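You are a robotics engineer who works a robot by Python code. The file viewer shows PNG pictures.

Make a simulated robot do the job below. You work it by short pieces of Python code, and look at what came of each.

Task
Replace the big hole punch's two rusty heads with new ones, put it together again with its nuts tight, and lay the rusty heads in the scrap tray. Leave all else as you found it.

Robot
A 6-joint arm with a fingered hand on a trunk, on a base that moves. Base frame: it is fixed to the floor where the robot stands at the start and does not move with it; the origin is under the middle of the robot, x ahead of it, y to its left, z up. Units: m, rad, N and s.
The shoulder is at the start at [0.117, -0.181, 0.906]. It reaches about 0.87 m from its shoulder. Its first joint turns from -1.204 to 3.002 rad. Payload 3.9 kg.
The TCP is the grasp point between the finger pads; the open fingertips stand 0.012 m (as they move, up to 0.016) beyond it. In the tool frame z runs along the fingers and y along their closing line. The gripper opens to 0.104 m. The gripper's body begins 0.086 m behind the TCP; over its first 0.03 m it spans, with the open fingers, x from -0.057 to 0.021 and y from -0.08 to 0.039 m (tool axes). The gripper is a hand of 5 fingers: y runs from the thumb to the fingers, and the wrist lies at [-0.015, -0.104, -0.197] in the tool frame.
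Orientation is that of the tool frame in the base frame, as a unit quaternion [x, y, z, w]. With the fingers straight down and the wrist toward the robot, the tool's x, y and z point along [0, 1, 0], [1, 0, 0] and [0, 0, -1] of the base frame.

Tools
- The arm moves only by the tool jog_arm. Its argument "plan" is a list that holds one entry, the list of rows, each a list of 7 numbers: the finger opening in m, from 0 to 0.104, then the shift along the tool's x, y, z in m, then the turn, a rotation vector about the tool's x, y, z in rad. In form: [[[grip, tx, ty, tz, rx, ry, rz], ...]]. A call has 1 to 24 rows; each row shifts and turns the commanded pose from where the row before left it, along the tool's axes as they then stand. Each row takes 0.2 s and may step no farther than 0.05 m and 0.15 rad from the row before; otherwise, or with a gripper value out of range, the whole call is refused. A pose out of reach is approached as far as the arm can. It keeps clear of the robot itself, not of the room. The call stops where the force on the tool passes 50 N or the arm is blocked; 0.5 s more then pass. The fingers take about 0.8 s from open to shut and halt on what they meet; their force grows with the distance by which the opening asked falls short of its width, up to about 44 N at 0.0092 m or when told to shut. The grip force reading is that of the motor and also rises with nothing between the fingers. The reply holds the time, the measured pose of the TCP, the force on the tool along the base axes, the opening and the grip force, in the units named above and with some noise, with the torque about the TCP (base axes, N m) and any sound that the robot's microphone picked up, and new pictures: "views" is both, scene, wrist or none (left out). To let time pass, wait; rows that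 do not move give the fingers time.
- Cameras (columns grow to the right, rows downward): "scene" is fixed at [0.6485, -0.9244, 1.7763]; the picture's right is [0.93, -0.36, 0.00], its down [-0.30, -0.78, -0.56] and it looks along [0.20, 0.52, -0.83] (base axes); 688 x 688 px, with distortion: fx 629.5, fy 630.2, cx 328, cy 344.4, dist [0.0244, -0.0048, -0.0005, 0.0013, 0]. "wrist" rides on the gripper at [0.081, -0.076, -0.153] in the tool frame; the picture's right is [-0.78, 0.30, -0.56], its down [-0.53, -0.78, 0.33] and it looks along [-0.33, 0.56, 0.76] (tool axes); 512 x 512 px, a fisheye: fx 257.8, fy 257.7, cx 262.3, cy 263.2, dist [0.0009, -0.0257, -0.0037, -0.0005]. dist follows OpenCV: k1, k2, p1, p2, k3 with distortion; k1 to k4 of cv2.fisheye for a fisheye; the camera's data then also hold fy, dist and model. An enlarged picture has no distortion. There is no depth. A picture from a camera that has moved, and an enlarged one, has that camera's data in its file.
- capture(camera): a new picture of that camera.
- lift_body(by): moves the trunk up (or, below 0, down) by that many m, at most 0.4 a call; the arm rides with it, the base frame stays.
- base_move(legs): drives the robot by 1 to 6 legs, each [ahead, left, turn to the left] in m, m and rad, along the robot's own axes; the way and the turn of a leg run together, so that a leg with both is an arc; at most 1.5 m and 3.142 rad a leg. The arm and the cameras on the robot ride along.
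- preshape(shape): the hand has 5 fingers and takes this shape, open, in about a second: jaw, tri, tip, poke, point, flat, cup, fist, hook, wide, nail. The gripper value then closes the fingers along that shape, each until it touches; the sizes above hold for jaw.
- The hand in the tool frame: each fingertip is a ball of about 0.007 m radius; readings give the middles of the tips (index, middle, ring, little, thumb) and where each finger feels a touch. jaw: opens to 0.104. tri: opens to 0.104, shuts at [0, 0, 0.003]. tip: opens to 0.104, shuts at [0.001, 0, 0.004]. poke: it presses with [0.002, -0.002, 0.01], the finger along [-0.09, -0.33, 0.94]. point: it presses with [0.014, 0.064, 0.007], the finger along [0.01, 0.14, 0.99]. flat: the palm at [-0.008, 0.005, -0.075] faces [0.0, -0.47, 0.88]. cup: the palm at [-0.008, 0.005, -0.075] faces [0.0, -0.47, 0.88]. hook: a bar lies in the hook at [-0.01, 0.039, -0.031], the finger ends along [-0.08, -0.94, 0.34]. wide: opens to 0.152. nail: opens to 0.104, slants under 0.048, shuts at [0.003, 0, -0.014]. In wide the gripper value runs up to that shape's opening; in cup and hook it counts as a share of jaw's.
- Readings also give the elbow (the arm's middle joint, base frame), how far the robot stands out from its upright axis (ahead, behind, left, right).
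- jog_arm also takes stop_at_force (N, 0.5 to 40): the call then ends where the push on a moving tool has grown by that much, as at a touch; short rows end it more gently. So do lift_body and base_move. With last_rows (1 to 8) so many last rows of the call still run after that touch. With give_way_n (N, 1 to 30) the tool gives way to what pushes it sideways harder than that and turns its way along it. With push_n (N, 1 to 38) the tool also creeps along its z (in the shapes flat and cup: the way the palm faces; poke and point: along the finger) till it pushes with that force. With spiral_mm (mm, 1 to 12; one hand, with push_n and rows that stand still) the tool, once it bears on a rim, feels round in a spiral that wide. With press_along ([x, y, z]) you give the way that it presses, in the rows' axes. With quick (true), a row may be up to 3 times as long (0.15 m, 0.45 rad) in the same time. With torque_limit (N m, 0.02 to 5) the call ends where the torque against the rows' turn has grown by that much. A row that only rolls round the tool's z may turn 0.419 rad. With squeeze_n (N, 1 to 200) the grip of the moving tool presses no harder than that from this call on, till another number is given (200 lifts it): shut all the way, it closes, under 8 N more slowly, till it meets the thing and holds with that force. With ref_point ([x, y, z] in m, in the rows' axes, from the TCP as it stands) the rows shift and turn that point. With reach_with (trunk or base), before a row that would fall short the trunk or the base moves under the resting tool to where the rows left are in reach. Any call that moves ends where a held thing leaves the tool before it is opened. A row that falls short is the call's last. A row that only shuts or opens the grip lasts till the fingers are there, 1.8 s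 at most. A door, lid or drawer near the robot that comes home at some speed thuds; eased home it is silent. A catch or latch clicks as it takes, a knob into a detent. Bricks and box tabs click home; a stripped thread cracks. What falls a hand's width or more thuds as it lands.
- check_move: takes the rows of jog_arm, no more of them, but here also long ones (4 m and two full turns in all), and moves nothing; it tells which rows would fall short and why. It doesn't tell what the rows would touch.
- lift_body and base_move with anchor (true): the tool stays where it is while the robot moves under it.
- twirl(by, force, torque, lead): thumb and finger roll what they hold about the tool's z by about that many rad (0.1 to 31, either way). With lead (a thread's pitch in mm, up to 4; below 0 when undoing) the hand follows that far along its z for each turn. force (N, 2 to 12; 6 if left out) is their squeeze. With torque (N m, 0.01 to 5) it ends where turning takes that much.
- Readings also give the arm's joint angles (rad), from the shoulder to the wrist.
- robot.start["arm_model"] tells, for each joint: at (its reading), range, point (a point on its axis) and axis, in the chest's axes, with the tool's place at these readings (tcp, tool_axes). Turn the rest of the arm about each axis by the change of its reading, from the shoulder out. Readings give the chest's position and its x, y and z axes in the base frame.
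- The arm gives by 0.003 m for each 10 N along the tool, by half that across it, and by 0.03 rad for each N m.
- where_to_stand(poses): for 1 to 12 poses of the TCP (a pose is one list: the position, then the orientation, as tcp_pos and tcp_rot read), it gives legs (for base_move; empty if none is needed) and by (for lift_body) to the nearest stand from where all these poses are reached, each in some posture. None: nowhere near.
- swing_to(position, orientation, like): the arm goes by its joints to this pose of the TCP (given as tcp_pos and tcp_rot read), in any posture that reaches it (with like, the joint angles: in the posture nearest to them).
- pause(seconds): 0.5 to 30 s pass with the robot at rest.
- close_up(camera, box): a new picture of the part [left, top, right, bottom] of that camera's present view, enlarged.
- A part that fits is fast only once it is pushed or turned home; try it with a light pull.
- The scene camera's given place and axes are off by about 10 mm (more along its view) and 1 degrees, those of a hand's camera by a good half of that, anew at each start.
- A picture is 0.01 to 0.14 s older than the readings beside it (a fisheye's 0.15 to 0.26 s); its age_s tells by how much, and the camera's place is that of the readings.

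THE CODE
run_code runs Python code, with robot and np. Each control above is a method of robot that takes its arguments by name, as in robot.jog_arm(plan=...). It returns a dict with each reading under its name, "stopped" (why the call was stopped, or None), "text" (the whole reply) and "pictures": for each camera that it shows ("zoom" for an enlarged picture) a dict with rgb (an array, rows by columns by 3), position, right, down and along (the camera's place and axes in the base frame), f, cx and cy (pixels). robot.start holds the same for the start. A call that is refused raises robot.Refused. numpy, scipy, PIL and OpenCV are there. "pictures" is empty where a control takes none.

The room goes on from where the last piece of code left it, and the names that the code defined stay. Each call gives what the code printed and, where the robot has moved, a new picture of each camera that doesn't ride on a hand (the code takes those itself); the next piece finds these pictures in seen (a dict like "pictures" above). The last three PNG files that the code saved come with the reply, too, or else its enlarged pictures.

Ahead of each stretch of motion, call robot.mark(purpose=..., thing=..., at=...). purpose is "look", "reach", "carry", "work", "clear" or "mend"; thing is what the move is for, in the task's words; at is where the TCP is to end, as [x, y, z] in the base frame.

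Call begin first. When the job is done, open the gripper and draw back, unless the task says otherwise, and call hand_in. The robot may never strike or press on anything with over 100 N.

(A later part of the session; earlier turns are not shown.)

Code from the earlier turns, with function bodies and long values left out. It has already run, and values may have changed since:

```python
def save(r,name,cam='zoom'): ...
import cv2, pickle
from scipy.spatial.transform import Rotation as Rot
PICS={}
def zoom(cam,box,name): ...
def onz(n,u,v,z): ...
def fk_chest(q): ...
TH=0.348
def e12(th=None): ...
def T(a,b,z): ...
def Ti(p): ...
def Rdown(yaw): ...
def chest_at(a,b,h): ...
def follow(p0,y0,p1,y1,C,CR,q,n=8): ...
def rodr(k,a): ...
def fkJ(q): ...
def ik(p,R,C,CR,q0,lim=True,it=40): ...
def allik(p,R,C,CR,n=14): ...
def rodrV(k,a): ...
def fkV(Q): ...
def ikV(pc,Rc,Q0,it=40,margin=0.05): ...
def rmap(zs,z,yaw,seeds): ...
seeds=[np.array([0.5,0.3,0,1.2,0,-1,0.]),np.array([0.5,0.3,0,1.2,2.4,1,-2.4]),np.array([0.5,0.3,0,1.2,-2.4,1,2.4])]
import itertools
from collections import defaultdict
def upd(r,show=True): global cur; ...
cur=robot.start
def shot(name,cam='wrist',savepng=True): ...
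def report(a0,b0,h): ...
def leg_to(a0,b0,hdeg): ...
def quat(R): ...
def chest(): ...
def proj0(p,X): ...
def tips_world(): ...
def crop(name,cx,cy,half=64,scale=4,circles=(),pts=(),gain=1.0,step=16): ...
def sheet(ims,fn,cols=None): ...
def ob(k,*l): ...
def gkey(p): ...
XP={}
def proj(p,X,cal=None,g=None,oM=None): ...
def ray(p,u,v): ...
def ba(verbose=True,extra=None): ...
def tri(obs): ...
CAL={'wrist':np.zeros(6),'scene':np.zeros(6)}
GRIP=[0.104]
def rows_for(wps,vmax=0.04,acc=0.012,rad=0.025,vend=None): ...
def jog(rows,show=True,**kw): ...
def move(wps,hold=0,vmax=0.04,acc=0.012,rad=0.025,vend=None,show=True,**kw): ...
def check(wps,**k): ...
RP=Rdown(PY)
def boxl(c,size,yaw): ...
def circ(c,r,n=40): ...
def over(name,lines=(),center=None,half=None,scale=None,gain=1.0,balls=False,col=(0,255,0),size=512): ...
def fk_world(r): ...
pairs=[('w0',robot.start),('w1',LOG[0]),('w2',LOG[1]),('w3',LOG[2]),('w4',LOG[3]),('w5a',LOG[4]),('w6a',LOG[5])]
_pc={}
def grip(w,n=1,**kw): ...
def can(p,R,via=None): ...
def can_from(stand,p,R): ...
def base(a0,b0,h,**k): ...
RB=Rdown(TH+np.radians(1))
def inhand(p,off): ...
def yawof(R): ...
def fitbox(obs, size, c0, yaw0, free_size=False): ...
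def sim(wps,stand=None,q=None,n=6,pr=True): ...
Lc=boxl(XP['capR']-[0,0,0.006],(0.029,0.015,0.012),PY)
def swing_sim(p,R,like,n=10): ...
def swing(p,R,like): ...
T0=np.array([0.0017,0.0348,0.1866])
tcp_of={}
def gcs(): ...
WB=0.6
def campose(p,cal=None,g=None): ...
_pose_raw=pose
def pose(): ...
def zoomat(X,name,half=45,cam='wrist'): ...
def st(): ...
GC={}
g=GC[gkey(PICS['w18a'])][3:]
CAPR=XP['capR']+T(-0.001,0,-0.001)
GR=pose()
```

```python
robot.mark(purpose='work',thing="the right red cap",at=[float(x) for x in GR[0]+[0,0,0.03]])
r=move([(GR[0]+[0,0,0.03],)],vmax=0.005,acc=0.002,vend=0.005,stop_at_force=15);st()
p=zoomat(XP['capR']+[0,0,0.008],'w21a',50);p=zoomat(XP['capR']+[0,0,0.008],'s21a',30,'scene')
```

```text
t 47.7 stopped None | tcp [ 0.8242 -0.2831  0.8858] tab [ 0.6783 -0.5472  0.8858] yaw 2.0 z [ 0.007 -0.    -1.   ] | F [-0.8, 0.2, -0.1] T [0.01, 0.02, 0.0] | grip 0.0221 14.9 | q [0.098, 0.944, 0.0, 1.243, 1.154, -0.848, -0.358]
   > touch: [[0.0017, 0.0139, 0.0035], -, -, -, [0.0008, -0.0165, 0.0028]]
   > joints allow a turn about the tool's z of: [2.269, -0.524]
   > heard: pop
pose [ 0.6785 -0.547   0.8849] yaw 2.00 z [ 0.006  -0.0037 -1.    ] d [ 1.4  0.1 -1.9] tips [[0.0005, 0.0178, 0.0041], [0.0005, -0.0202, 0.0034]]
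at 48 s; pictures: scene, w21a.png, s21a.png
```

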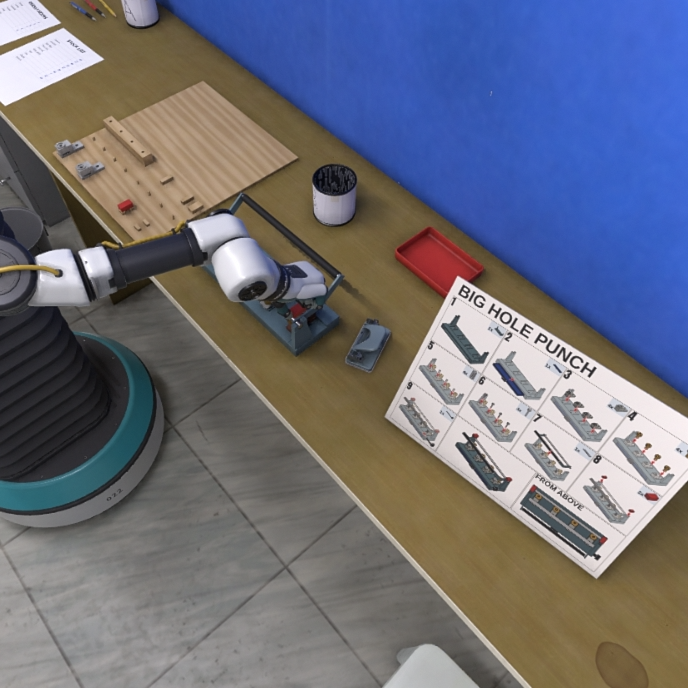

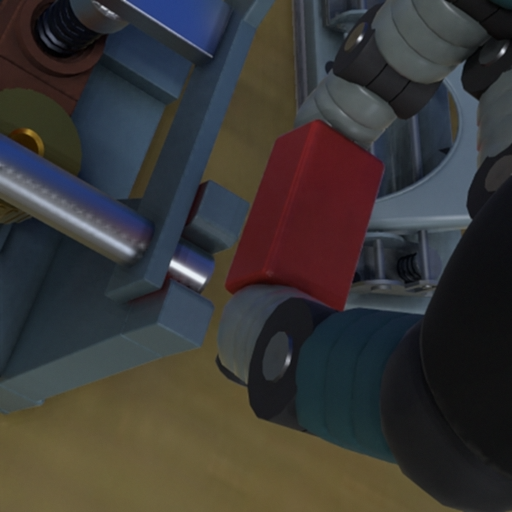

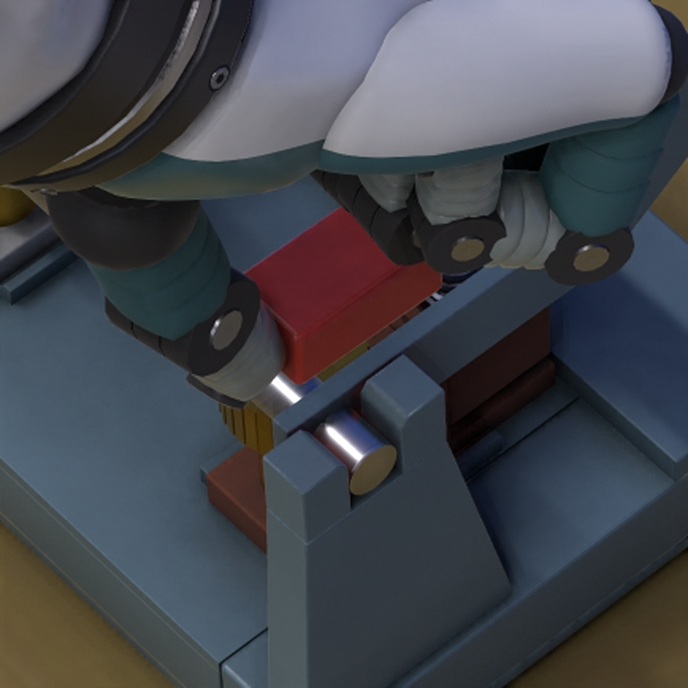

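```python
def best_stand(TG,As,Bs,Hs,top=8,wb=0.35):
    cands=list(itertools.product(As,Bs,Hs));pcs=[];Rcs=[];lab=[]
    for ci,(a0,b0,h) in enumerate(cands):
        Rz=Rot.from_euler('z',TH+np.radians(h)).as_matrix();C=T(a0,b0,0)+Rz@np.array([-0.0255,-0.004,1.336])
        for k,(v,yy) in TG.items():
            for y in yy:
                pcs.append(Rz.T@(T(*v)-C));Rcs.append(Rz.T@Rdown(TH+np.radians(y)));lab.append((ci,k,y))
    Q,e,P,J=ikV(np.array(pcs),np.array(Rcs),np.tile(seeds[0],(len(pcs),1)),margin=0.0)
    sv=np.linalg.svd(J,compute_uv=False)[:,-1]
    marg=np.minimum((Q[:,1]+0.4*np.minimum(Q[:,0],0.55))*wb+0.03,sv);marg[e>1e-3]=-e[e>1e-3]
    D=defaultdict(dict)
    for l,m in zip(lab,marg):
        if m>D[l[0]].get(l[1],(-9,))[0]: D[l[0]][l[1]]=(round(float(m),3),l[2])
    for ci in sorted(D,key=lambda c:-min(v[0] for v in D[c].values()))[:top]: print(np.round(cands[ci],3),dict(sorted(D[ci].items(),key=lambda kv:kv[1])[:6]))
TG={'rA':((0.616,-0.072,0.775),[2]),'lev0':((0.722,-0.392,0.835),[2]),'lev0up':((0.722,-0.392,0.91),[2]),'lev1':((0.84,0.04,0.77),[0]),
'pin4':((0.727,-0.512,0.83),[-60,-45]),'pin4up':((0.727,-0.512,0.89),[-60,-45]),'nut4':((0.693,-0.513,0.81),[-30,-15,0]),'nut4up':((0.693,-0.513,0.87),[-30,-15,0]),
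'hole3':((0.734,0.155,0.80),[45,60,75,90]),'hole3up':((0.734,0.155,0.84),[45,60,75,90]),'peg4':((0.679,0.105,0.78),[45,60,75,90])}
best_stand(TG,[0.18,0.20,0.22,0.24,0.26],np.arange(0.06,0.22,0.02),[-4,0,4,8,12])
```

```text
[ 0.22  0.14 12.  ] {'pin4': (0.027, -45), 'nut4': (0.027, -30), 'rA': (0.035, 2), 'lev0up': (0.039, 2), 'nut4up': (0.04, -30), 'lev0': (0.046, 2)}
[ 0.2   0.12 12.  ] {'rA': (0.025, 2), 'pin4': (0.028, -45), 'nut4': (0.03, -30), 'nut4up': (0.044, -30), 'lev0up': (0.048, 2), 'lev0': (0.05, 2)}
[ 0.24  0.14 12.  ] {'rA': (0.024, 2), 'lev0up': (0.024, 2), 'nut4': (0.032, -30), 'nut4up': (0.037, -30), 'lev0': (0.043, 2), 'pin4': (0.044, -60)}
[0.26 0.16 8.  ] {'rA': (0.024, 2), 'nut4': (0.028, -30), 'hole3up': (0.033, 90), 'pin4': (0.036, -60), 'lev0up': (0.038, 2), 'hole3': (0.038, 90)}
[ 0.24  0.16 12.  ] {'nut4': (0.021, -30), 'pin4': (0.025, -60), 'lev0up': (0.028, 2), 'nut4up': (0.035, -30), 'lev0': (0.041, 2), 'rA': (0.047, 2)}
[ 0.18  0.1  12.  ] {'rA': (0.016, 2), 'lev1': (0.019, 0), 'pin4': (0.026, -45), 'nut4': (0.033, -30), 'nut4up': (0.049, -30), 'pin4up': (0.053, -45)}
[ 0.22  0.12 12.  ] {'rA': (0.013, 2), 'nut4': (0.037, -30), 'lev0up': (0.039, 2), 'nut4up': (0.042, -30), 'pin4': (0.045, -60), 'lev0': (0.048, 2)}
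[0.26 0.16 4.  ] {'rA': (0.011, 2), 'hole3up': (0.014, 90), 'hole3': (0.022, 90), 'peg4': (0.023, 90), 'nut4': (0.024, -30), 'pin4': (0.025, -45)}
at 48 s; pictures: none, as the robot has not moved
```

```python
restA=(XP['rAn']+XP['rAf'])/2;restA[2]=0.765;print(Ti(restA))
wp=[(T(0.675,-0.42,0.885),RP),(T(0.615,-0.22,0.885),Rdown(TH-np.radians(6)))]
q,w=sim(wp)
q,w=sim([(restA+[0,0,0.06],RB),(restA+[0,0,0.01],RB)],(0.225,0.145,10),q)
print(can_from((0.225,0.145,10),restA+[0,0,0.008],RB))
check(wp)
```

```text
[ 0.6155 -0.0732  0.765 ]
[ 0.675 -0.42   0.885] [-0.09  0.82  1.67  0.77 -0.91  0.08] minsv 0.057 body 0.79
[ 0.615 -0.22   0.885] [-0.2   0.13  2.1   0.   -1.26  0.2 ] minsv 0.077 body 0.05
[ 0.615 -0.073  0.825] [-0.33  0.16  1.99 -0.   -1.03  0.26] minsv 0.080 body 0.02
[ 0.615 -0.073  0.775] [-0.32  0.13  1.82 -0.02 -0.87  0.25] minsv 0.088 body 0.00
True
11 every row is in reach
fingertips at the last pose, as now bent (base frame): [[0.671, 0.009, 0.881], [0.654, -0.005, 0.944], [0.655, -0.022, 0.951], [0.658, -0.033, 0.956], [0.633, 0.0, 0.882]]
at 48 s; pictures: scene
```

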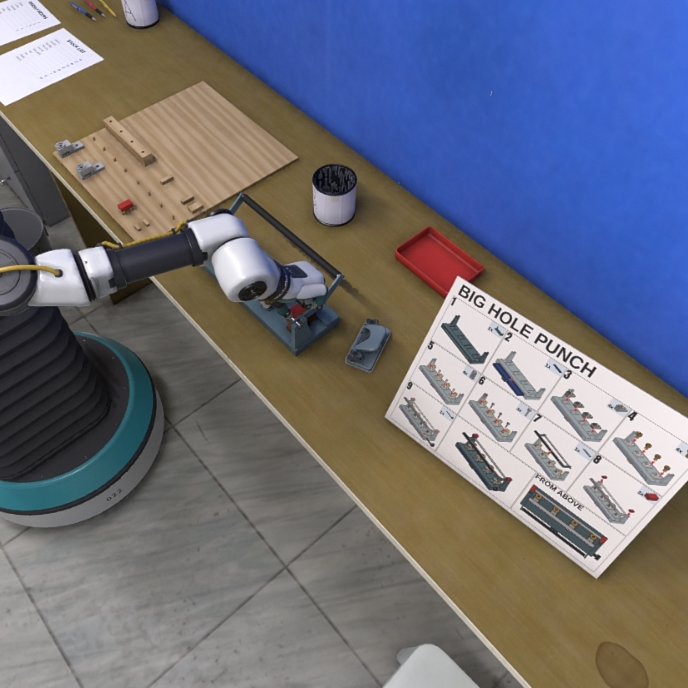

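```python
robot.mark(purpose='carry',thing="the right red cap",at=[float(x) for x in restA+[0,0,0.0105]])
wp=[(T(0.672,-0.42,0.885),RP),(T(0.605,-0.237,0.885),Rdown(TH-np.radians(7)))]
r=move(wp,squeeze_n=7)
base(0.225,0.145,10)
r=move([(restA+[0,0,0.05],RB),(restA+[0,0,0.02],RB)],vmax=0.03,hold=2);st()
p=zoomat(restA+[0,0,0.008],'w22a',50);p=zoomat(restA+[0,0,0.008],'s22a',30,'scene')
Lb=sum([boxl(np.r_[XP[k][:2],0.7615],(0.008,0.018,0.007),TH+0.005) for k in('rAn','rAf')],[])
Lc=boxl(p['P']+p['R']@[0,0,0.004],(0.029,0.015,0.012),yawof(p['R']))
sheet([over('w22a',Lb+Lc,balls=True,center=(256,240),half=170,scale=2,gain=1.5),over('s22a',Lb+Lc,balls=True,center=(340,340),half=170,scale=2)],'a.png',2)
```

```text
t 51.1 stopped None | tcp [ 0.6499 -0.0154  0.8847] tab [ 0.6057 -0.2361  0.8847] yaw -7.2 z [-0.004  0.001 -1.   ] | F [-0.1, 0.0, -0.4] T [-0.03, 0.01, 0.03] | grip 0.0241 7.2 | q [-0.241, 0.208, 0.0, 2.122, 0.042, -1.248, 0.271]
   > touch: [[0.0002, 0.0123, 0.0038], -, -, -, [0.0002, -0.0175, 0.0029]]
   > joints allow a turn about the tool's z of: [0.349, -2.094]
t 52.8 stopped None | tcp [0.6249 0.1479 0.8862] tab [ 0.6379 -0.0741  0.8862] yaw 1.2 z [-0.001 -0.002 -1.   ] | F [-0.6, 0.7, 0.2] T [-0.03, -0.03, 0.01] | grip 0.0241 7.1 | q [-0.241, 0.204, 0.0, 2.122, 0.04, -1.248, 0.269]
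   > touch: [[0.0, 0.0123, 0.0038], -, -, -, [0.0008, -0.0168, 0.0032]]
stand [0.2305 0.1432] 9.8
t 54.4 stopped None | tcp [0.6046 0.1395 0.7829] tab [ 0.6159 -0.075   0.7829] yaw 1.2 z [-0.003 -0.001 -1.   ] | F [0.1, 0.5, -0.4] T [0.01, 0.0, 0.01] | grip 0.0233 6.9 | q [-0.314, 0.133, 0.0, 1.855, -0.021, -0.909, 0.244]
   > mean force: [-0.03, -0.42, -0.19]
   > touch: [[0.0001, 0.0123, 0.0039], -, -, -, [0.0003, -0.0165, 0.0032]]
   > joints allow a turn about the tool's z of: [0.349, -2.269]
pose [ 0.6157 -0.0754  0.783 ] yaw 1.07 z [-0.0033  0.0021 -1.    ] d [-0.6 -0.7  0.3] tips [[0.0001, 0.0179, 0.0043], [-0.0002, -0.0219, 0.0037]]
at 54 s; pictures: scene, w22a.png, s22a.png, a.png
```

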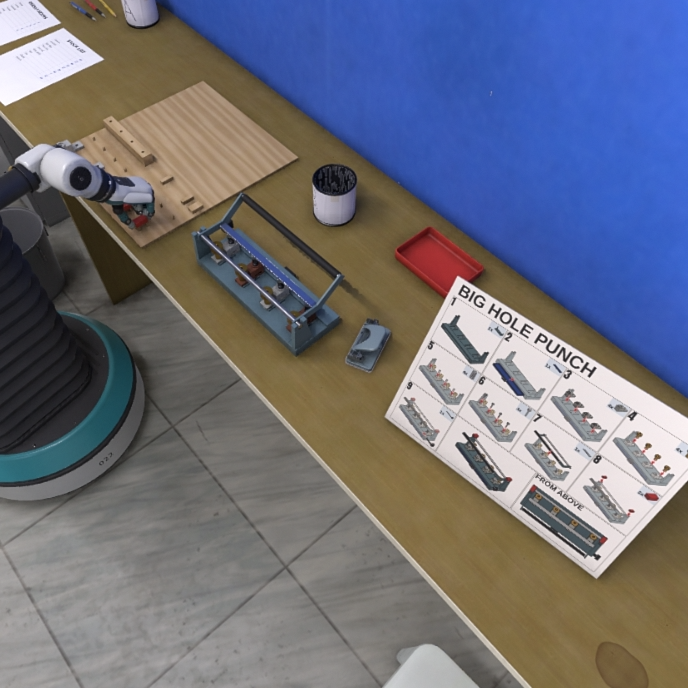

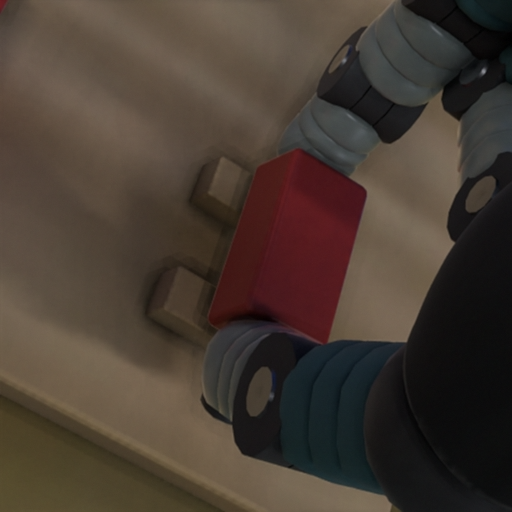

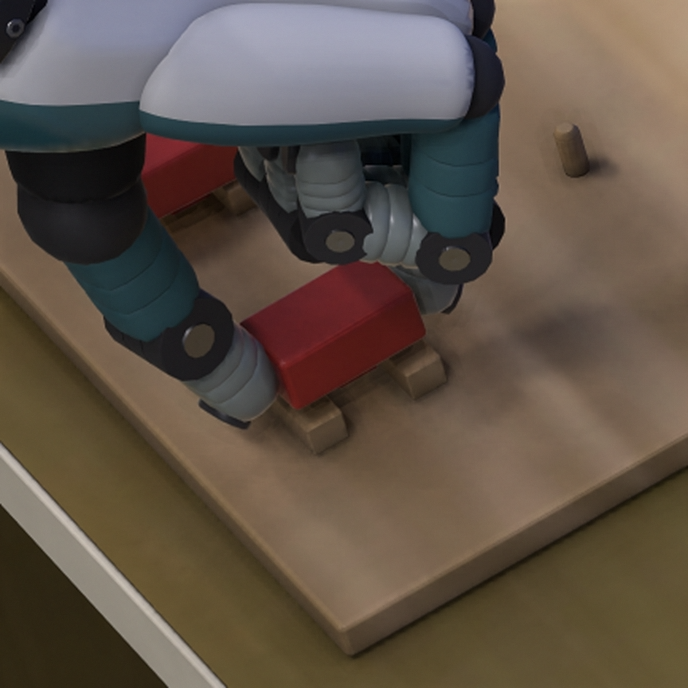

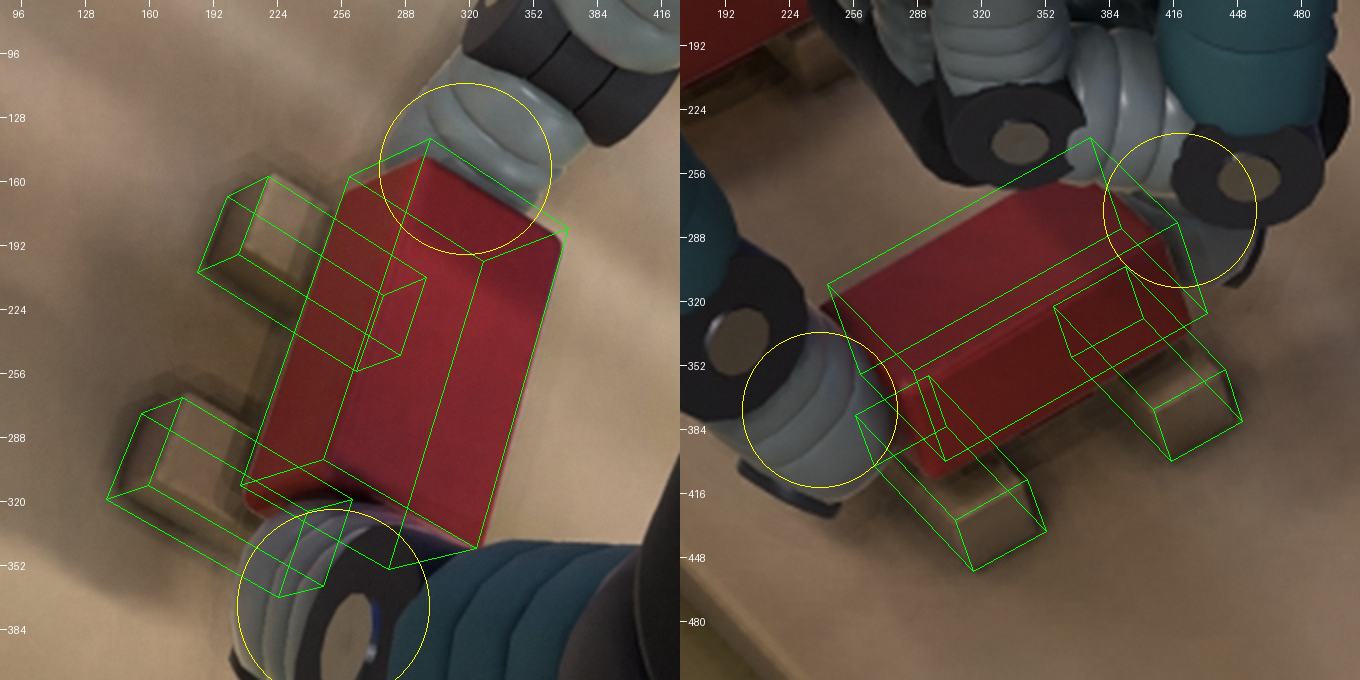

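```python
p0,R0=pose()
r=move([(p0+T(0.0018,0.0018,-0.004),),(p0+T(0.0018,0.0018,-0.011),)],vmax=0.003,acc=0.003,vend=0.0015,stop_at_force=2.5);st()
RESTA=pose()
if r['stopped']:
    robot.mark(purpose='clear',thing="the right red cap",at=[float(x) for x in T(0.63,-0.12,0.88)])
    r=grip(0.044);st()
p=zoomat(restA+[0,0,0.008],'w23a',50);p=zoomat(restA+[0,0,0.008],'s23a',30,'scene')
p=zoomat(T(0.72,-0.39,0.83),'s23b',50,'scene')
```

```text
t 56.0 stopped stopped in row 5: the force on the tool changed by as much as was asked; the commanded pose now lies on the row's line, as far along as the tool got | tcp [0.6047 0.1421 0.777 ] tab [ 0.6169 -0.0726  0.777 ] yaw 1.2 z [-0.003 -0.001 -1.   ] | F [-0.5, 0.8, 1.4] T [0.0, 0.03, -0.02] | grip 0.0231 7.3 | q [-0.304, 0.122, 0.0, 1.824, -0.026, -0.89, 0.241]
   > touch: [[-0.0008, 0.0137, 0.0039], -, -, -, [0.0, -0.0171, 0.0032]]
   > joints allow a turn about the tool's z of: [0.175, -2.443]
   > stopped in row 5: the force on the tool changed by as much as was asked; the commanded pose now lies on the row's line, as far along as the tool got
pose [ 0.617  -0.0731  0.777 ] yaw 1.07 z [-0.0048  0.0009 -1.    ] d [-1.  -0.3 -0.5] tips [[0.0001, 0.0179, 0.0043], [0.0007, -0.0218, 0.0027]]
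t 57.6 stopped None | tcp [0.6048 0.1422 0.7766] tab [ 0.617  -0.0726  0.7766] yaw 1.2 z [-0.003 -0.001 -1.   ] | F [-0.8, -0.1, -0.9] T [0.0, 0.0, -0.02] | grip 0.042 0.1 | q [-0.304, 0.122, 0.0, 1.822, -0.028, -0.887, 0.241]
   > mean force: [-0.24, 0.11, 0.48]
   > joints allow a turn about the tool's z of: [0.175, -2.443]
pose [ 0.6172 -0.073   0.7766] yaw 1.06 z [-0.0044  0.001  -1.    ] d [-1.  -0.4 -0.5] tips [[-0.0001, 0.0297, 0.0038], [0.0002, -0.03, 0.0028]]
at 58 s; pictures: scene, w23a.png, s23a.png, s23b.png
```

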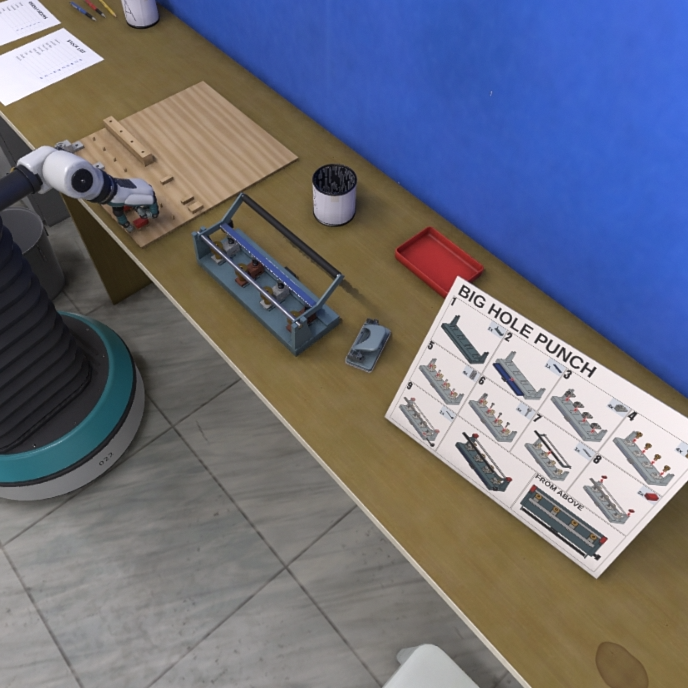

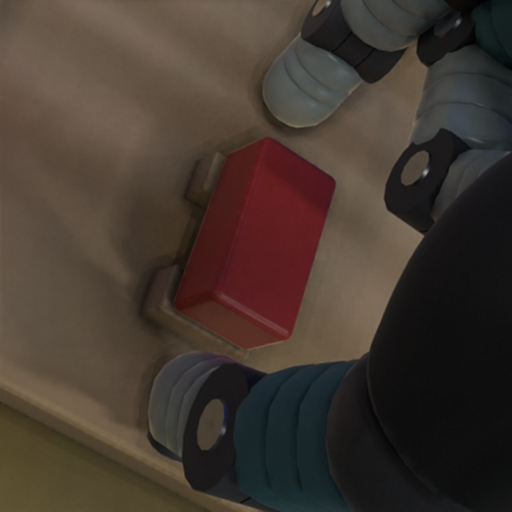

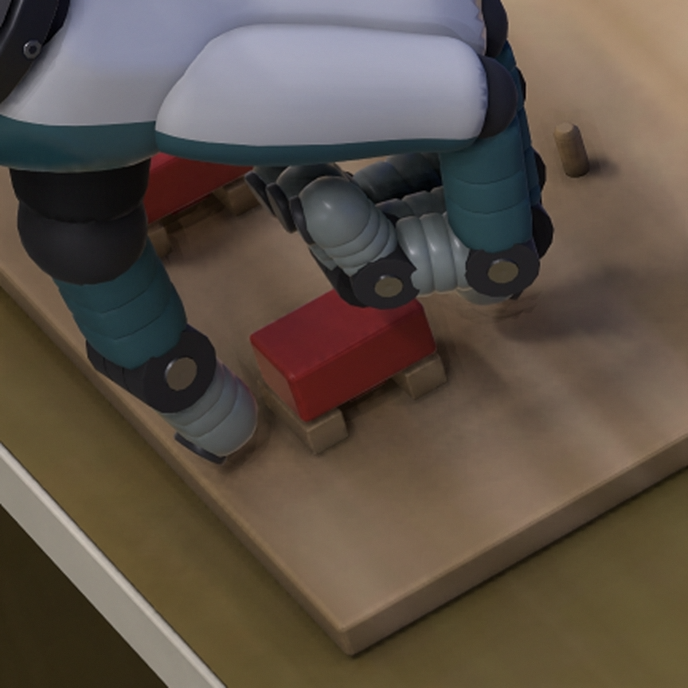

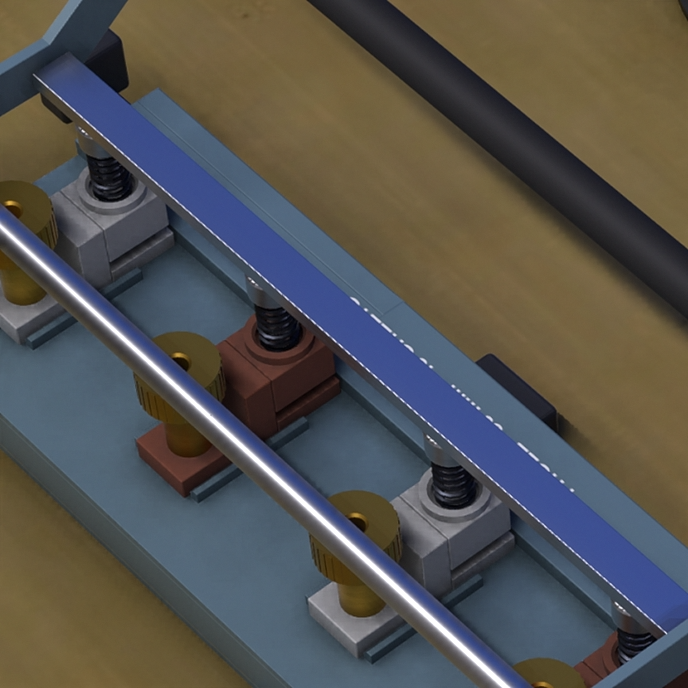

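```python
ob('barLn',('s5a',502,376),('s6a',548,409),('w6a',266,146),('w4b',346,175),('s23b',33,75))
ob('barLf',('s5a',535,353),('w6a',283,108,2),('w4b',368,131,2),('s23b',70,52))
ob('barRn',('s15a',503,243),('w18a',220,87,2),('w21a',214,58,2))
ob('barRf',('s15a',557,197),('w18a',234,42,2))
ob('handleL',('w0a',166,128),('w1a',143,144),('s0a',236,50),('w2a',261,59),('s5a',650,149))
ob('handleR',('w0a',409,289),('w1a',429,247),('s0a',629,366))
ob('fRn',('s21a',304,462,2),('w21a',188,313,3))
ob('fRf',('s21a',404,385,2),('w21a',225,207,3))
ob('fLn',('s9a',315,450,2),('w9a',188,308,3))
ob('fLf',('s9a',414,391,2),('w9a',222,204,3))
ba(verbose=['x'])
PO=(XP['capL']+XP['capR'])/2;PO[2]=0
PY=np.arctan2(*(XP['capL']-XP['capR']+XP['nut1']-XP['nut4'])[[1,0]])-np.pi/2;RP=Rdown(PY);print(np.degrees(PY-TH),Ti(PO))
RZP=Rot.from_euler('z',PY).as_matrix()
def U(u,v,z): return PO+RZP@np.array([u,v,z])
def Ui(X): return RZP.T@(X-PO)
for k in ['capL','capR','fLn','fLf','fRn','fRf','nut1','nut2','nut3','nut4','barLn','barLf','barRn','barRf','handleL','handleR','bnl','bnr','basefl','bfl2','upl','upl2']: print(k,Ui(XP[k]))
def onv(n,u,v,vv):
    o,d=ray(n,u,v);o=Ui(o);d=RZP.T@d;return o+d*(vv-o[1])/d[1]
print('rod end R',onv('s21a',374,469,-0.158),'L',onv('w9a',167,253,0.158))
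zoom('scene',[290,255,350,335],'s23c')
for nm,uv in {}.items(): pass
```

```text
wrist [ 0.0069  0.0044  0.0063 -0.005   0.001  -0.0124] [0.0011 0.0013 0.0013 0.0006 0.0008 0.001 ]
scene [-0.0105 -0.0064 -0.003  -0.0031  0.      0.002 ] [0.0034 0.0032 0.0023 0.0033 0.0037 0.0042] cost 68.34513890558918 215
[('w0b', 'board_nr', [-1.8, 3.4]), ('w2a', 'nut1', [-3.0, -1.4]), ('w2a', 'capL', [2.5, -1.8]), ('w2a', 'handleL', [-1.7, 7.7]), ('s5a', 'nut2', [-4.0, 1.3]), ('w6a', 'nut1', [-1.2, 2.8]), ('w6a', 'upl', [2.7, -1.4]), ('w21a', 'fRf', [-1.2, 2.6]), ('w4t', 'known', [0.0, -10.8]), ('w4i', 'known', [1.5, 10.6]), ('s4t', 'known', [-3.4, -5.3]), ('s4t', 'known', [1.4, 3.3])]
2.0861872244525865 [ 0.6741 -0.3937  0.    ]
capL [-0.0002  0.153   0.8547]
capR [ 0.0002 -0.153   0.8554]
fLn [-0.0111  0.1525  0.8434]
fLf [0.0105 0.153  0.8424]
fRn [-0.0113 -0.1541  0.8444]
fRf [ 0.0101 -0.1537  0.8447]
nut1 [0.0149 0.1199 0.8151]
nut2 [0.0151 0.0402 0.8149]
nut3 [ 0.0147 -0.0394  0.8166]
nut4 [ 0.0145 -0.1197  0.8166]
barLn [0.0422 0.1408 0.8362]
barLf [0.055  0.1403 0.837 ]
barRn [ 0.0412 -0.1421  0.8395]
barRf [ 0.054  -0.1409  0.8391]
handleL [0.1089 0.1457 0.8797]
handleR [ 0.1154 -0.1503  0.8752]
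bnl [-0.0184  0.1596  0.7521]
bnr [-0.0165 -0.1582  0.7497]
basefl [0.0947 0.1599 0.7791]
bfl2 [0.0657 0.158  0.7691]
upl [-0.0152  0.1542  0.7626]
upl2 [0.0255 0.159  0.7788]
rod end R [-0.0005 -0.158   0.8361] L [-0.0013  0.158   0.8378]
at 58 s; pictures: s23c.png
```

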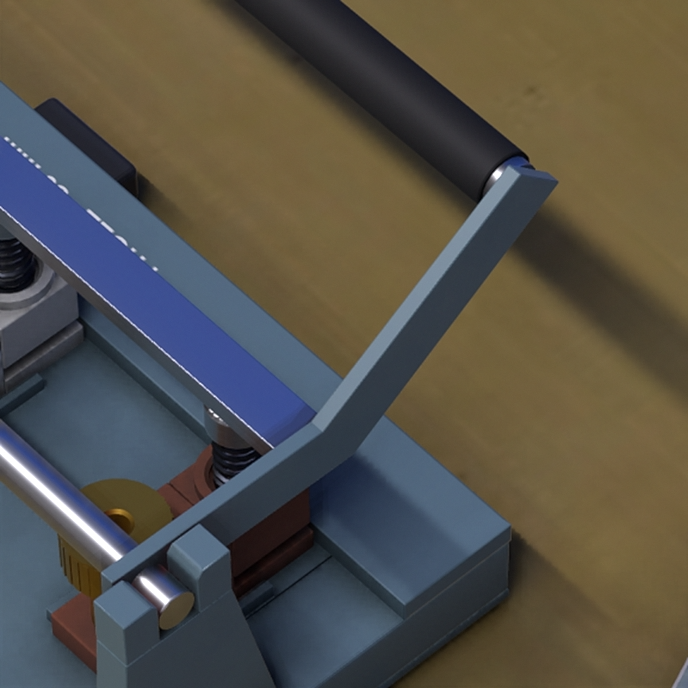

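```python
for uv in [(112,586),(325,434),(357,454),(557,181),(524,175),(104,578)]: print('R outer',uv,onv('s23c',*uv,-0.1465))
for uv in [(358,474),(372,542),(632,315),(405,490)]: print('L inner',uv,onv('s9a',*uv,0.141))
for uv in [(606,364),(611,382)]: print('bar',uv,onv('s9a',*uv,0.141))
def ubox(u0,u1,v0,v1,z0,z1): return boxl(U((u0+u1)/2,(v0+v1)/2,(z0+z1)/2),(u1-u0,v1-v0,z1-z0),PY)
def ucyl(u,z,r,v0,v1):
    t=np.linspace(0,2*np.pi,25);return [np.array([U(u+r*np.cos(a),v,z+r*np.sin(a)) for a in t]) for v in (v0,v1)]
Lv=ubox(0.0415,0.0545,-0.141,0.141,0.834,0.838)+ucyl(0,0.837,0.0045,-0.141,0.141)+ubox(-0.007,0.056,0.141,0.146,0.830,0.844)+ubox(-0.007,0.056,-0.146,-0.141,0.830,0.844)+ucyl(0.112,0.872,0.007,-0.138,0.138)
sheet([over('s9a',Lv,center=(480,450),half=170,scale=2),over('w21a',Lv,center=(170,170),half=170,scale=2,gain=1.3),over('s23c',Lv,center=(330,400),half=340,scale=1),over('w6a',Lv,center=(240,170),half=170,scale=2,gain=1.3)],'a.png',2)
```

```text
R outer (112, 586) [-0.0085 -0.1465  0.8404]
R outer (325, 434) [ 0.052  -0.1465  0.8391]
R outer (357, 454) [ 0.061  -0.1465  0.8237]
R outer (557, 181) [ 0.1199 -0.1465  0.8683]
R outer (524, 175) [ 0.11   -0.1465  0.8785]
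R outer (104, 578) [-0.0104 -0.1465  0.8451]
L inner (358, 474) [-0.0099  0.141   0.8454]
L inner (372, 542) [-0.0105  0.141   0.8286]
L inner (632, 315) [0.0493 0.141  0.8431]
L inner (405, 490) [-0.0019  0.141   0.8355]
bar (606, 364) [0.0422 0.141  0.8358]
bar (611, 382) [0.0425 0.141  0.8311]
at 58 s; pictures: a.png
```

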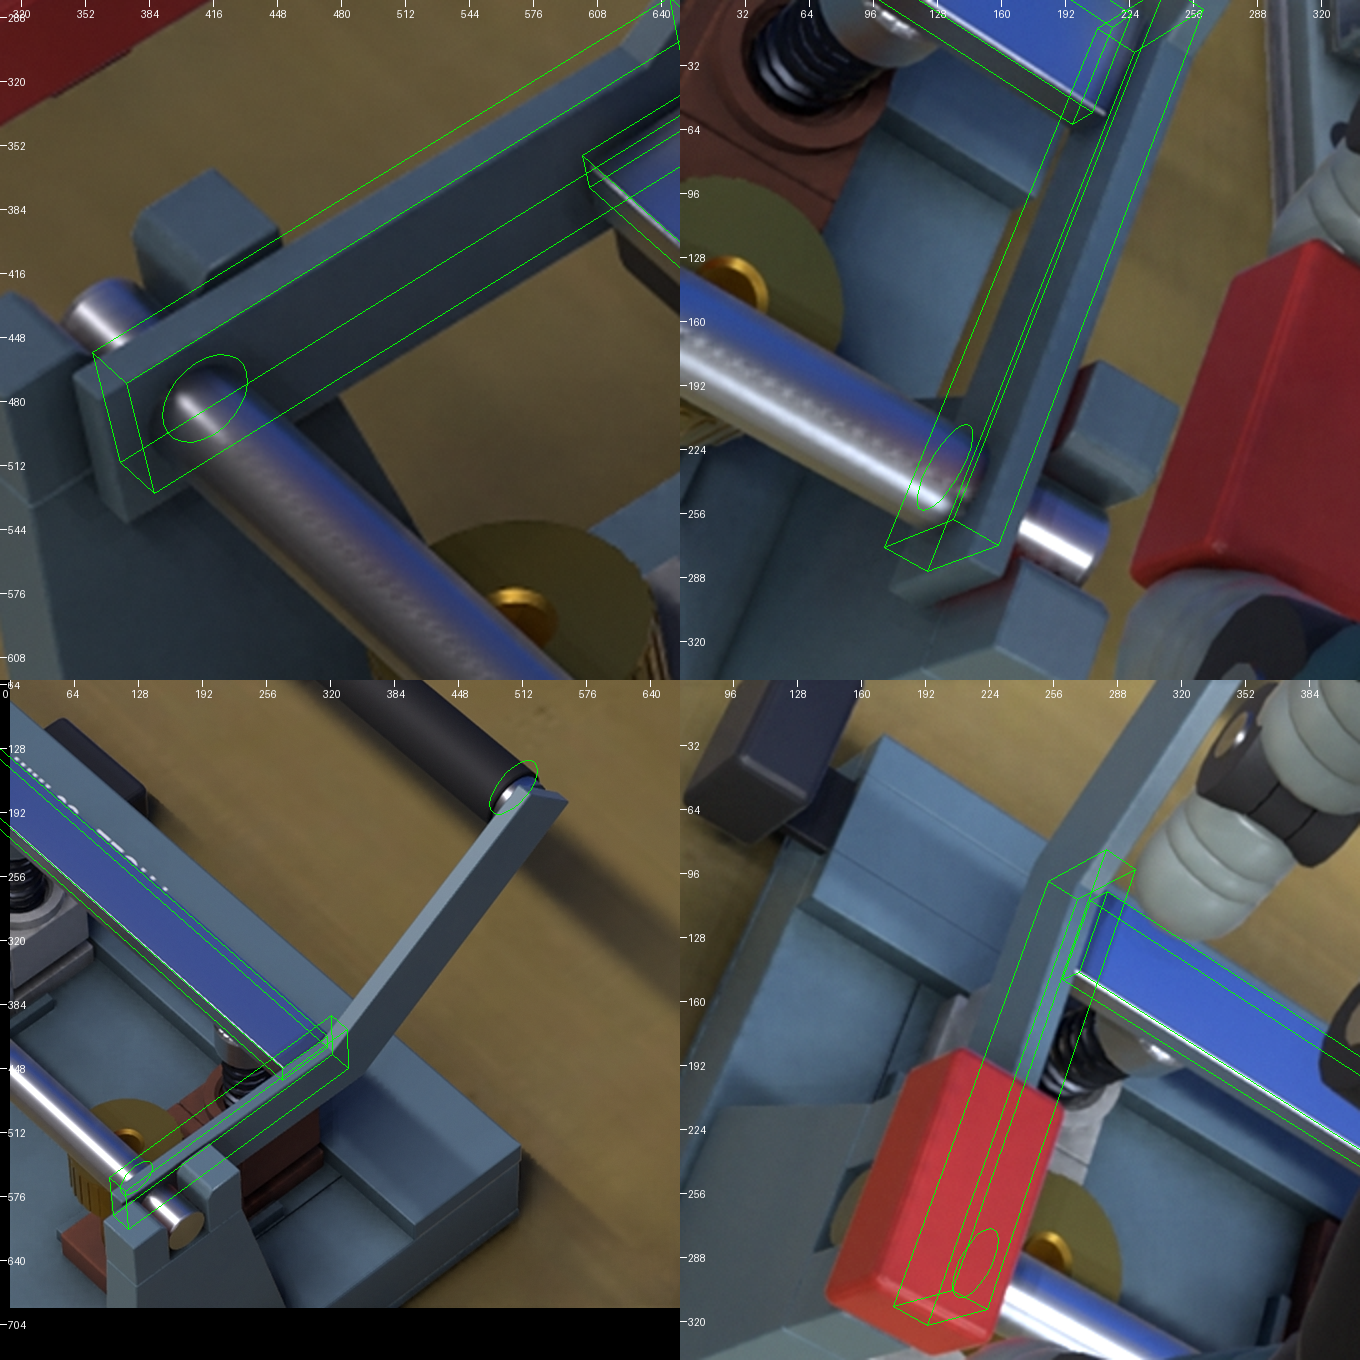

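```python
LEV=U(0.0254,0,0.8385)
robot.mark(purpose='reach',thing="the punch's lever",at=[float(x) for x in LEV])
p0,R0=pose()
wp=[(p0+[0,0,0.04],),(T(0.64,-0.17,0.895),RP),(LEV+[0,0,0.062],RP,0.09)]
sim(wp+[(LEV,RP)]);check(wp)
r=move(wp)
r=upd(robot.preshape(shape='tri'));GRIP[0]=0.104;print(r['fingertips']);st()
p=zoomat(LEV,'w24a',70);p=zoomat(U(0.03,0.1,0.83),'w24b',55)
Lv=ubox(0.0418,0.0548,-0.141,0.141,0.832,0.837)+ucyl(0,0.8358,0.004,-0.141,0.141)+[np.array([U(u,v,0.8358) for v in(-0.141,0.141)]) for u in(-0.004,0.004)]+[np.array([U(u,0,0.837) for u in(-0.004,0.055)])]
sheet([over('w24a',Lv,balls=True,scale=1),over('w24b',Lv,scale=1)],'a.png',2)
```

```text
[ 0.617 -0.073  0.817] [-0.31  0.15  1.96 -0.01 -1.01  0.25] minsv 0.089 body 0.00
[ 0.64  -0.17   0.895] [-0.42  0.77  2.09  0.34 -0.98  0.6 ] minsv 0.056 body 0.10
[ 0.699 -0.393  0.9  ] [-0.32  1.2   1.46  1.2  -0.57  0.05] minsv 0.028 body 0.75
[ 0.699 -0.393  0.838] [-0.12  0.96  1.27  1.14 -0.65 -0.19] minsv 0.041 body 0.92
13 every row is in reach
fingertips at the last pose, as now bent (base frame): [[0.817, -0.12, 0.897], [0.79, -0.141, 0.948], [0.793, -0.157, 0.957], [0.797, -0.169, 0.963], [0.763, -0.143, 0.897]]
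t 61.3 stopped None | tcp [ 0.7904 -0.1329  0.9002] tab [ 0.6977 -0.3945  0.9002] yaw 2.2 z [ 0.004  0.002 -1.   ] | F [-0.3, -0.6, -0.2] T [0.02, 0.0, 0.0] | grip 0.0891 0.1 | q [-0.384, 1.243, 0.0, 1.497, 1.194, -0.513, 0.112]
   > joints allow a turn about the tool's z of: [2.618, 0.0]
t 62.2 stopped None | tcp [ 0.7907 -0.1327  0.9006] tab [ 0.698  -0.3944  0.9006] yaw 2.2 z [ 0.005  0.004 -1.   ] | F [0.3, -0.4, 0.0] T [0.03, -0.01, 0.0] | grip 0.1019 0.1 | q [-0.384, 1.243, 0.0, 1.496, 1.196, -0.513, 0.112]
[[0.0089, 0.0549, 0.0041], [-0.0097, 0.0556, 0.0047], [-0.0251, -0.0074, -0.0547], [-0.0371, -0.0081, -0.0619], [0.0003, -0.0596, 0.0022]]
pose [ 0.6989 -0.3943  0.9002] yaw 2.22 z [ 0.0048  0.0015 -1.    ] d [ 0.1  1.5 -1.9] tips [[0.0089, 0.0549, 0.0041], [0.0003, -0.0596, 0.0022]]
at 62 s; pictures: scene, w24a.png, w24b.png, a.png
```

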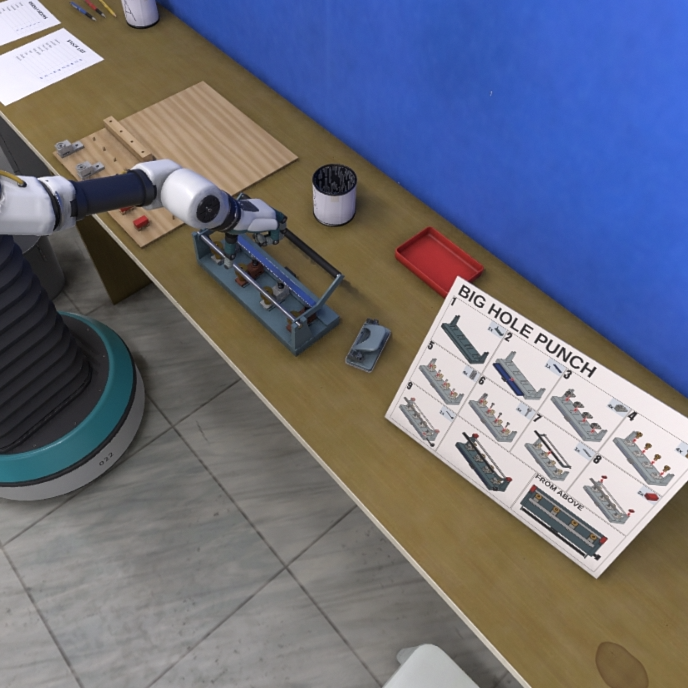

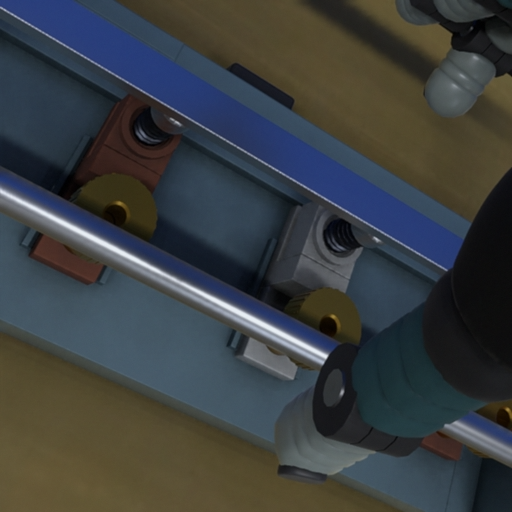

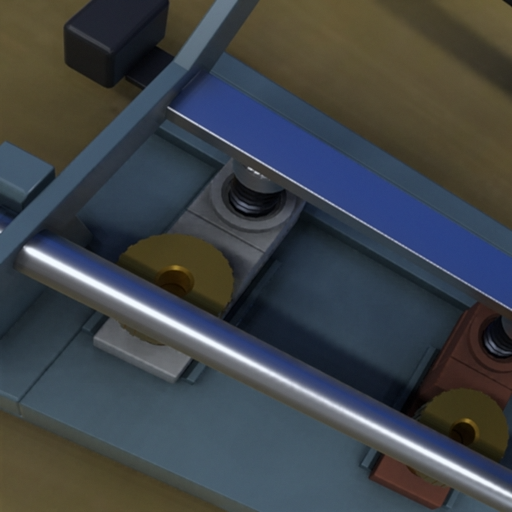

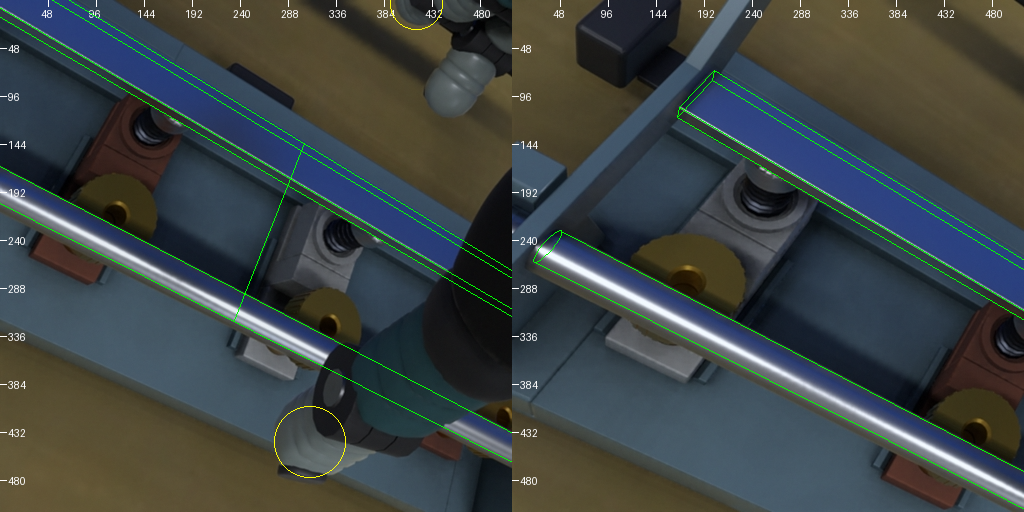

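```python
ob('nut2',('w24a',117,214),('w24b',464,431));ob('nut3',('w24a',330,327));ob('nut4',('w24a',507,415,2));ob('nut1',('w24b',176,281));ob('barLn',('w24b',167,107,2))
LEV=U(0.0255,0,0.8385)
r=move([(LEV+[0,0,0.03],RP,0.076),(LEV,RP,0.076)],vmax=0.015,acc=0.008,vend=0.004,hold=1);st();print(cur['fingertips'])
p=zoomat(LEV,'w25a',70);p=zoomat(LEV,'s25a',40,'scene')
```

```text
t 64.1 stopped None | tcp [ 0.7898 -0.1294  0.8386] tab [ 0.6983 -0.391   0.8386] yaw 1.7 z [-0.001 -0.004 -1.   ] | F [-0.7, -0.7, 0.2] T [-0.01, -0.02, -0.01] | grip 0.0767 0.1 | q [-0.166, 0.981, 0.0, 1.323, 1.094, -0.627, -0.113]
   > joints allow a turn about the tool's z of: [2.269, -0.698]
pose [ 0.6984 -0.3911  0.8384] yaw 1.75 z [-0.0027 -0.0055 -1.    ] d [-0.1 -0.1 -0.5] tips [[0.0092, 0.0459, 0.0041], [0.0004, -0.0466, 0.003]]
[[0.0092, 0.0459, 0.0041], [-0.0078, 0.0446, 0.0035], [-0.0251, -0.0074, -0.0547], [-0.0369, -0.0076, -0.0616], [0.0004, -0.0466, 0.003]]
at 64 s; pictures: scene, w25a.png, s25a.png
```

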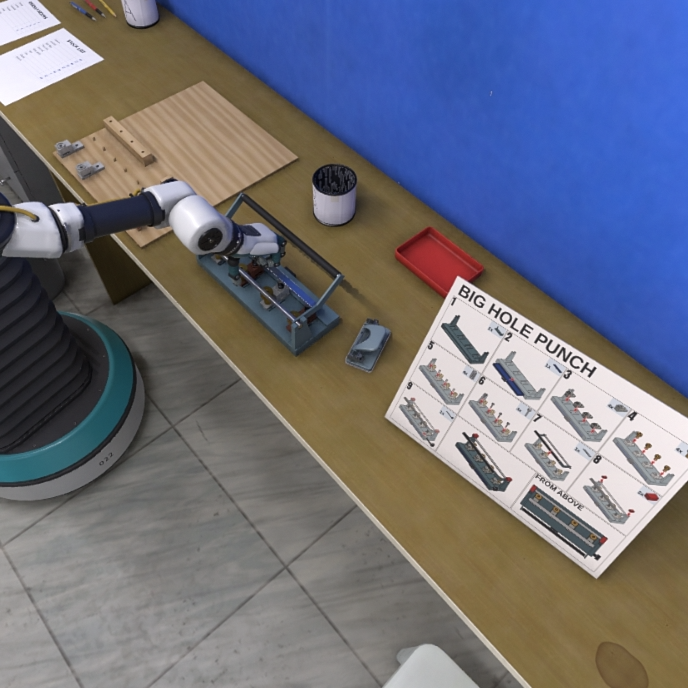

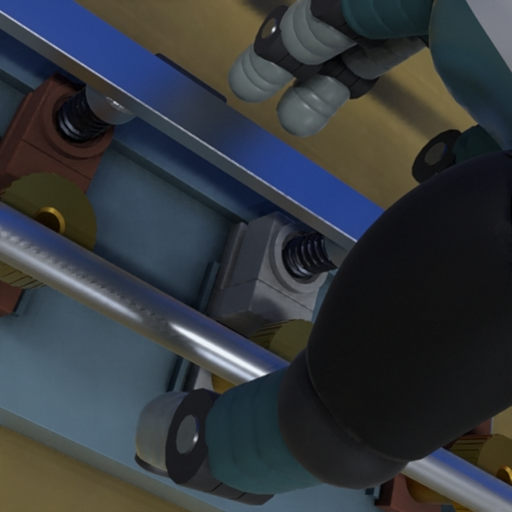

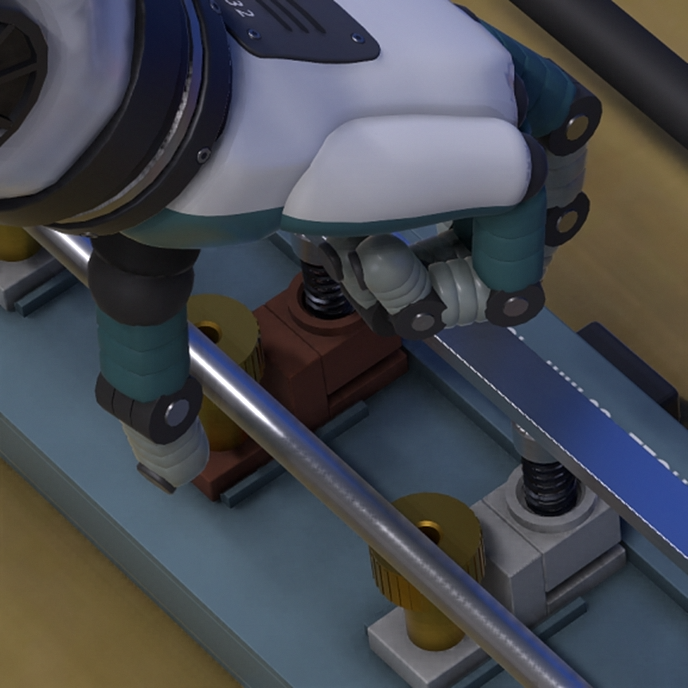

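```python
r=grip(0.0,squeeze_n=22);st();print(cur['fingertips'])
GLEV=pose()
p=zoomat(LEV,'w26a',70);p=zoomat(LEV,'s26a',90,'scene')
```

```text
t 65.9 stopped None | tcp [ 0.7899 -0.1292  0.8388] tab [ 0.6985 -0.3908  0.8388] yaw 1.7 z [-0.001 -0.004 -1.   ] | F [1.2, 0.9, 0.7] T [-0.06, 0.14, 0.03] | grip 0.0528 22.2 | q [-0.162, 0.981, 0.0, 1.321, 1.093, -0.632, -0.113]
   > mean force: [0.31, 0.33, 0.05]
   > touch: [[0.0083, 0.0313, 0.0037], [-0.0089, 0.0309, 0.004], -, -, [0.0006, -0.0302, 0.0042]]
   > joints allow a turn about the tool's z of: [2.269, -0.698]
pose [ 0.6986 -0.3904  0.839 ] yaw 1.75 z [-0.0045 -0.0024 -1.    ] d [0.3 0.9 0.6] tips [[0.0085, 0.0362, 0.0039], [-0.0006, -0.0347, 0.0028]]
[[0.0085, 0.0362, 0.0039], [-0.0091, 0.0358, 0.0036], [-0.0248, -0.0071, -0.0606], [-0.0359, -0.0076, -0.0676], [-0.0006, -0.0347, 0.0028]]
at 66 s; pictures: scene, w26a.png, s26a.png
```

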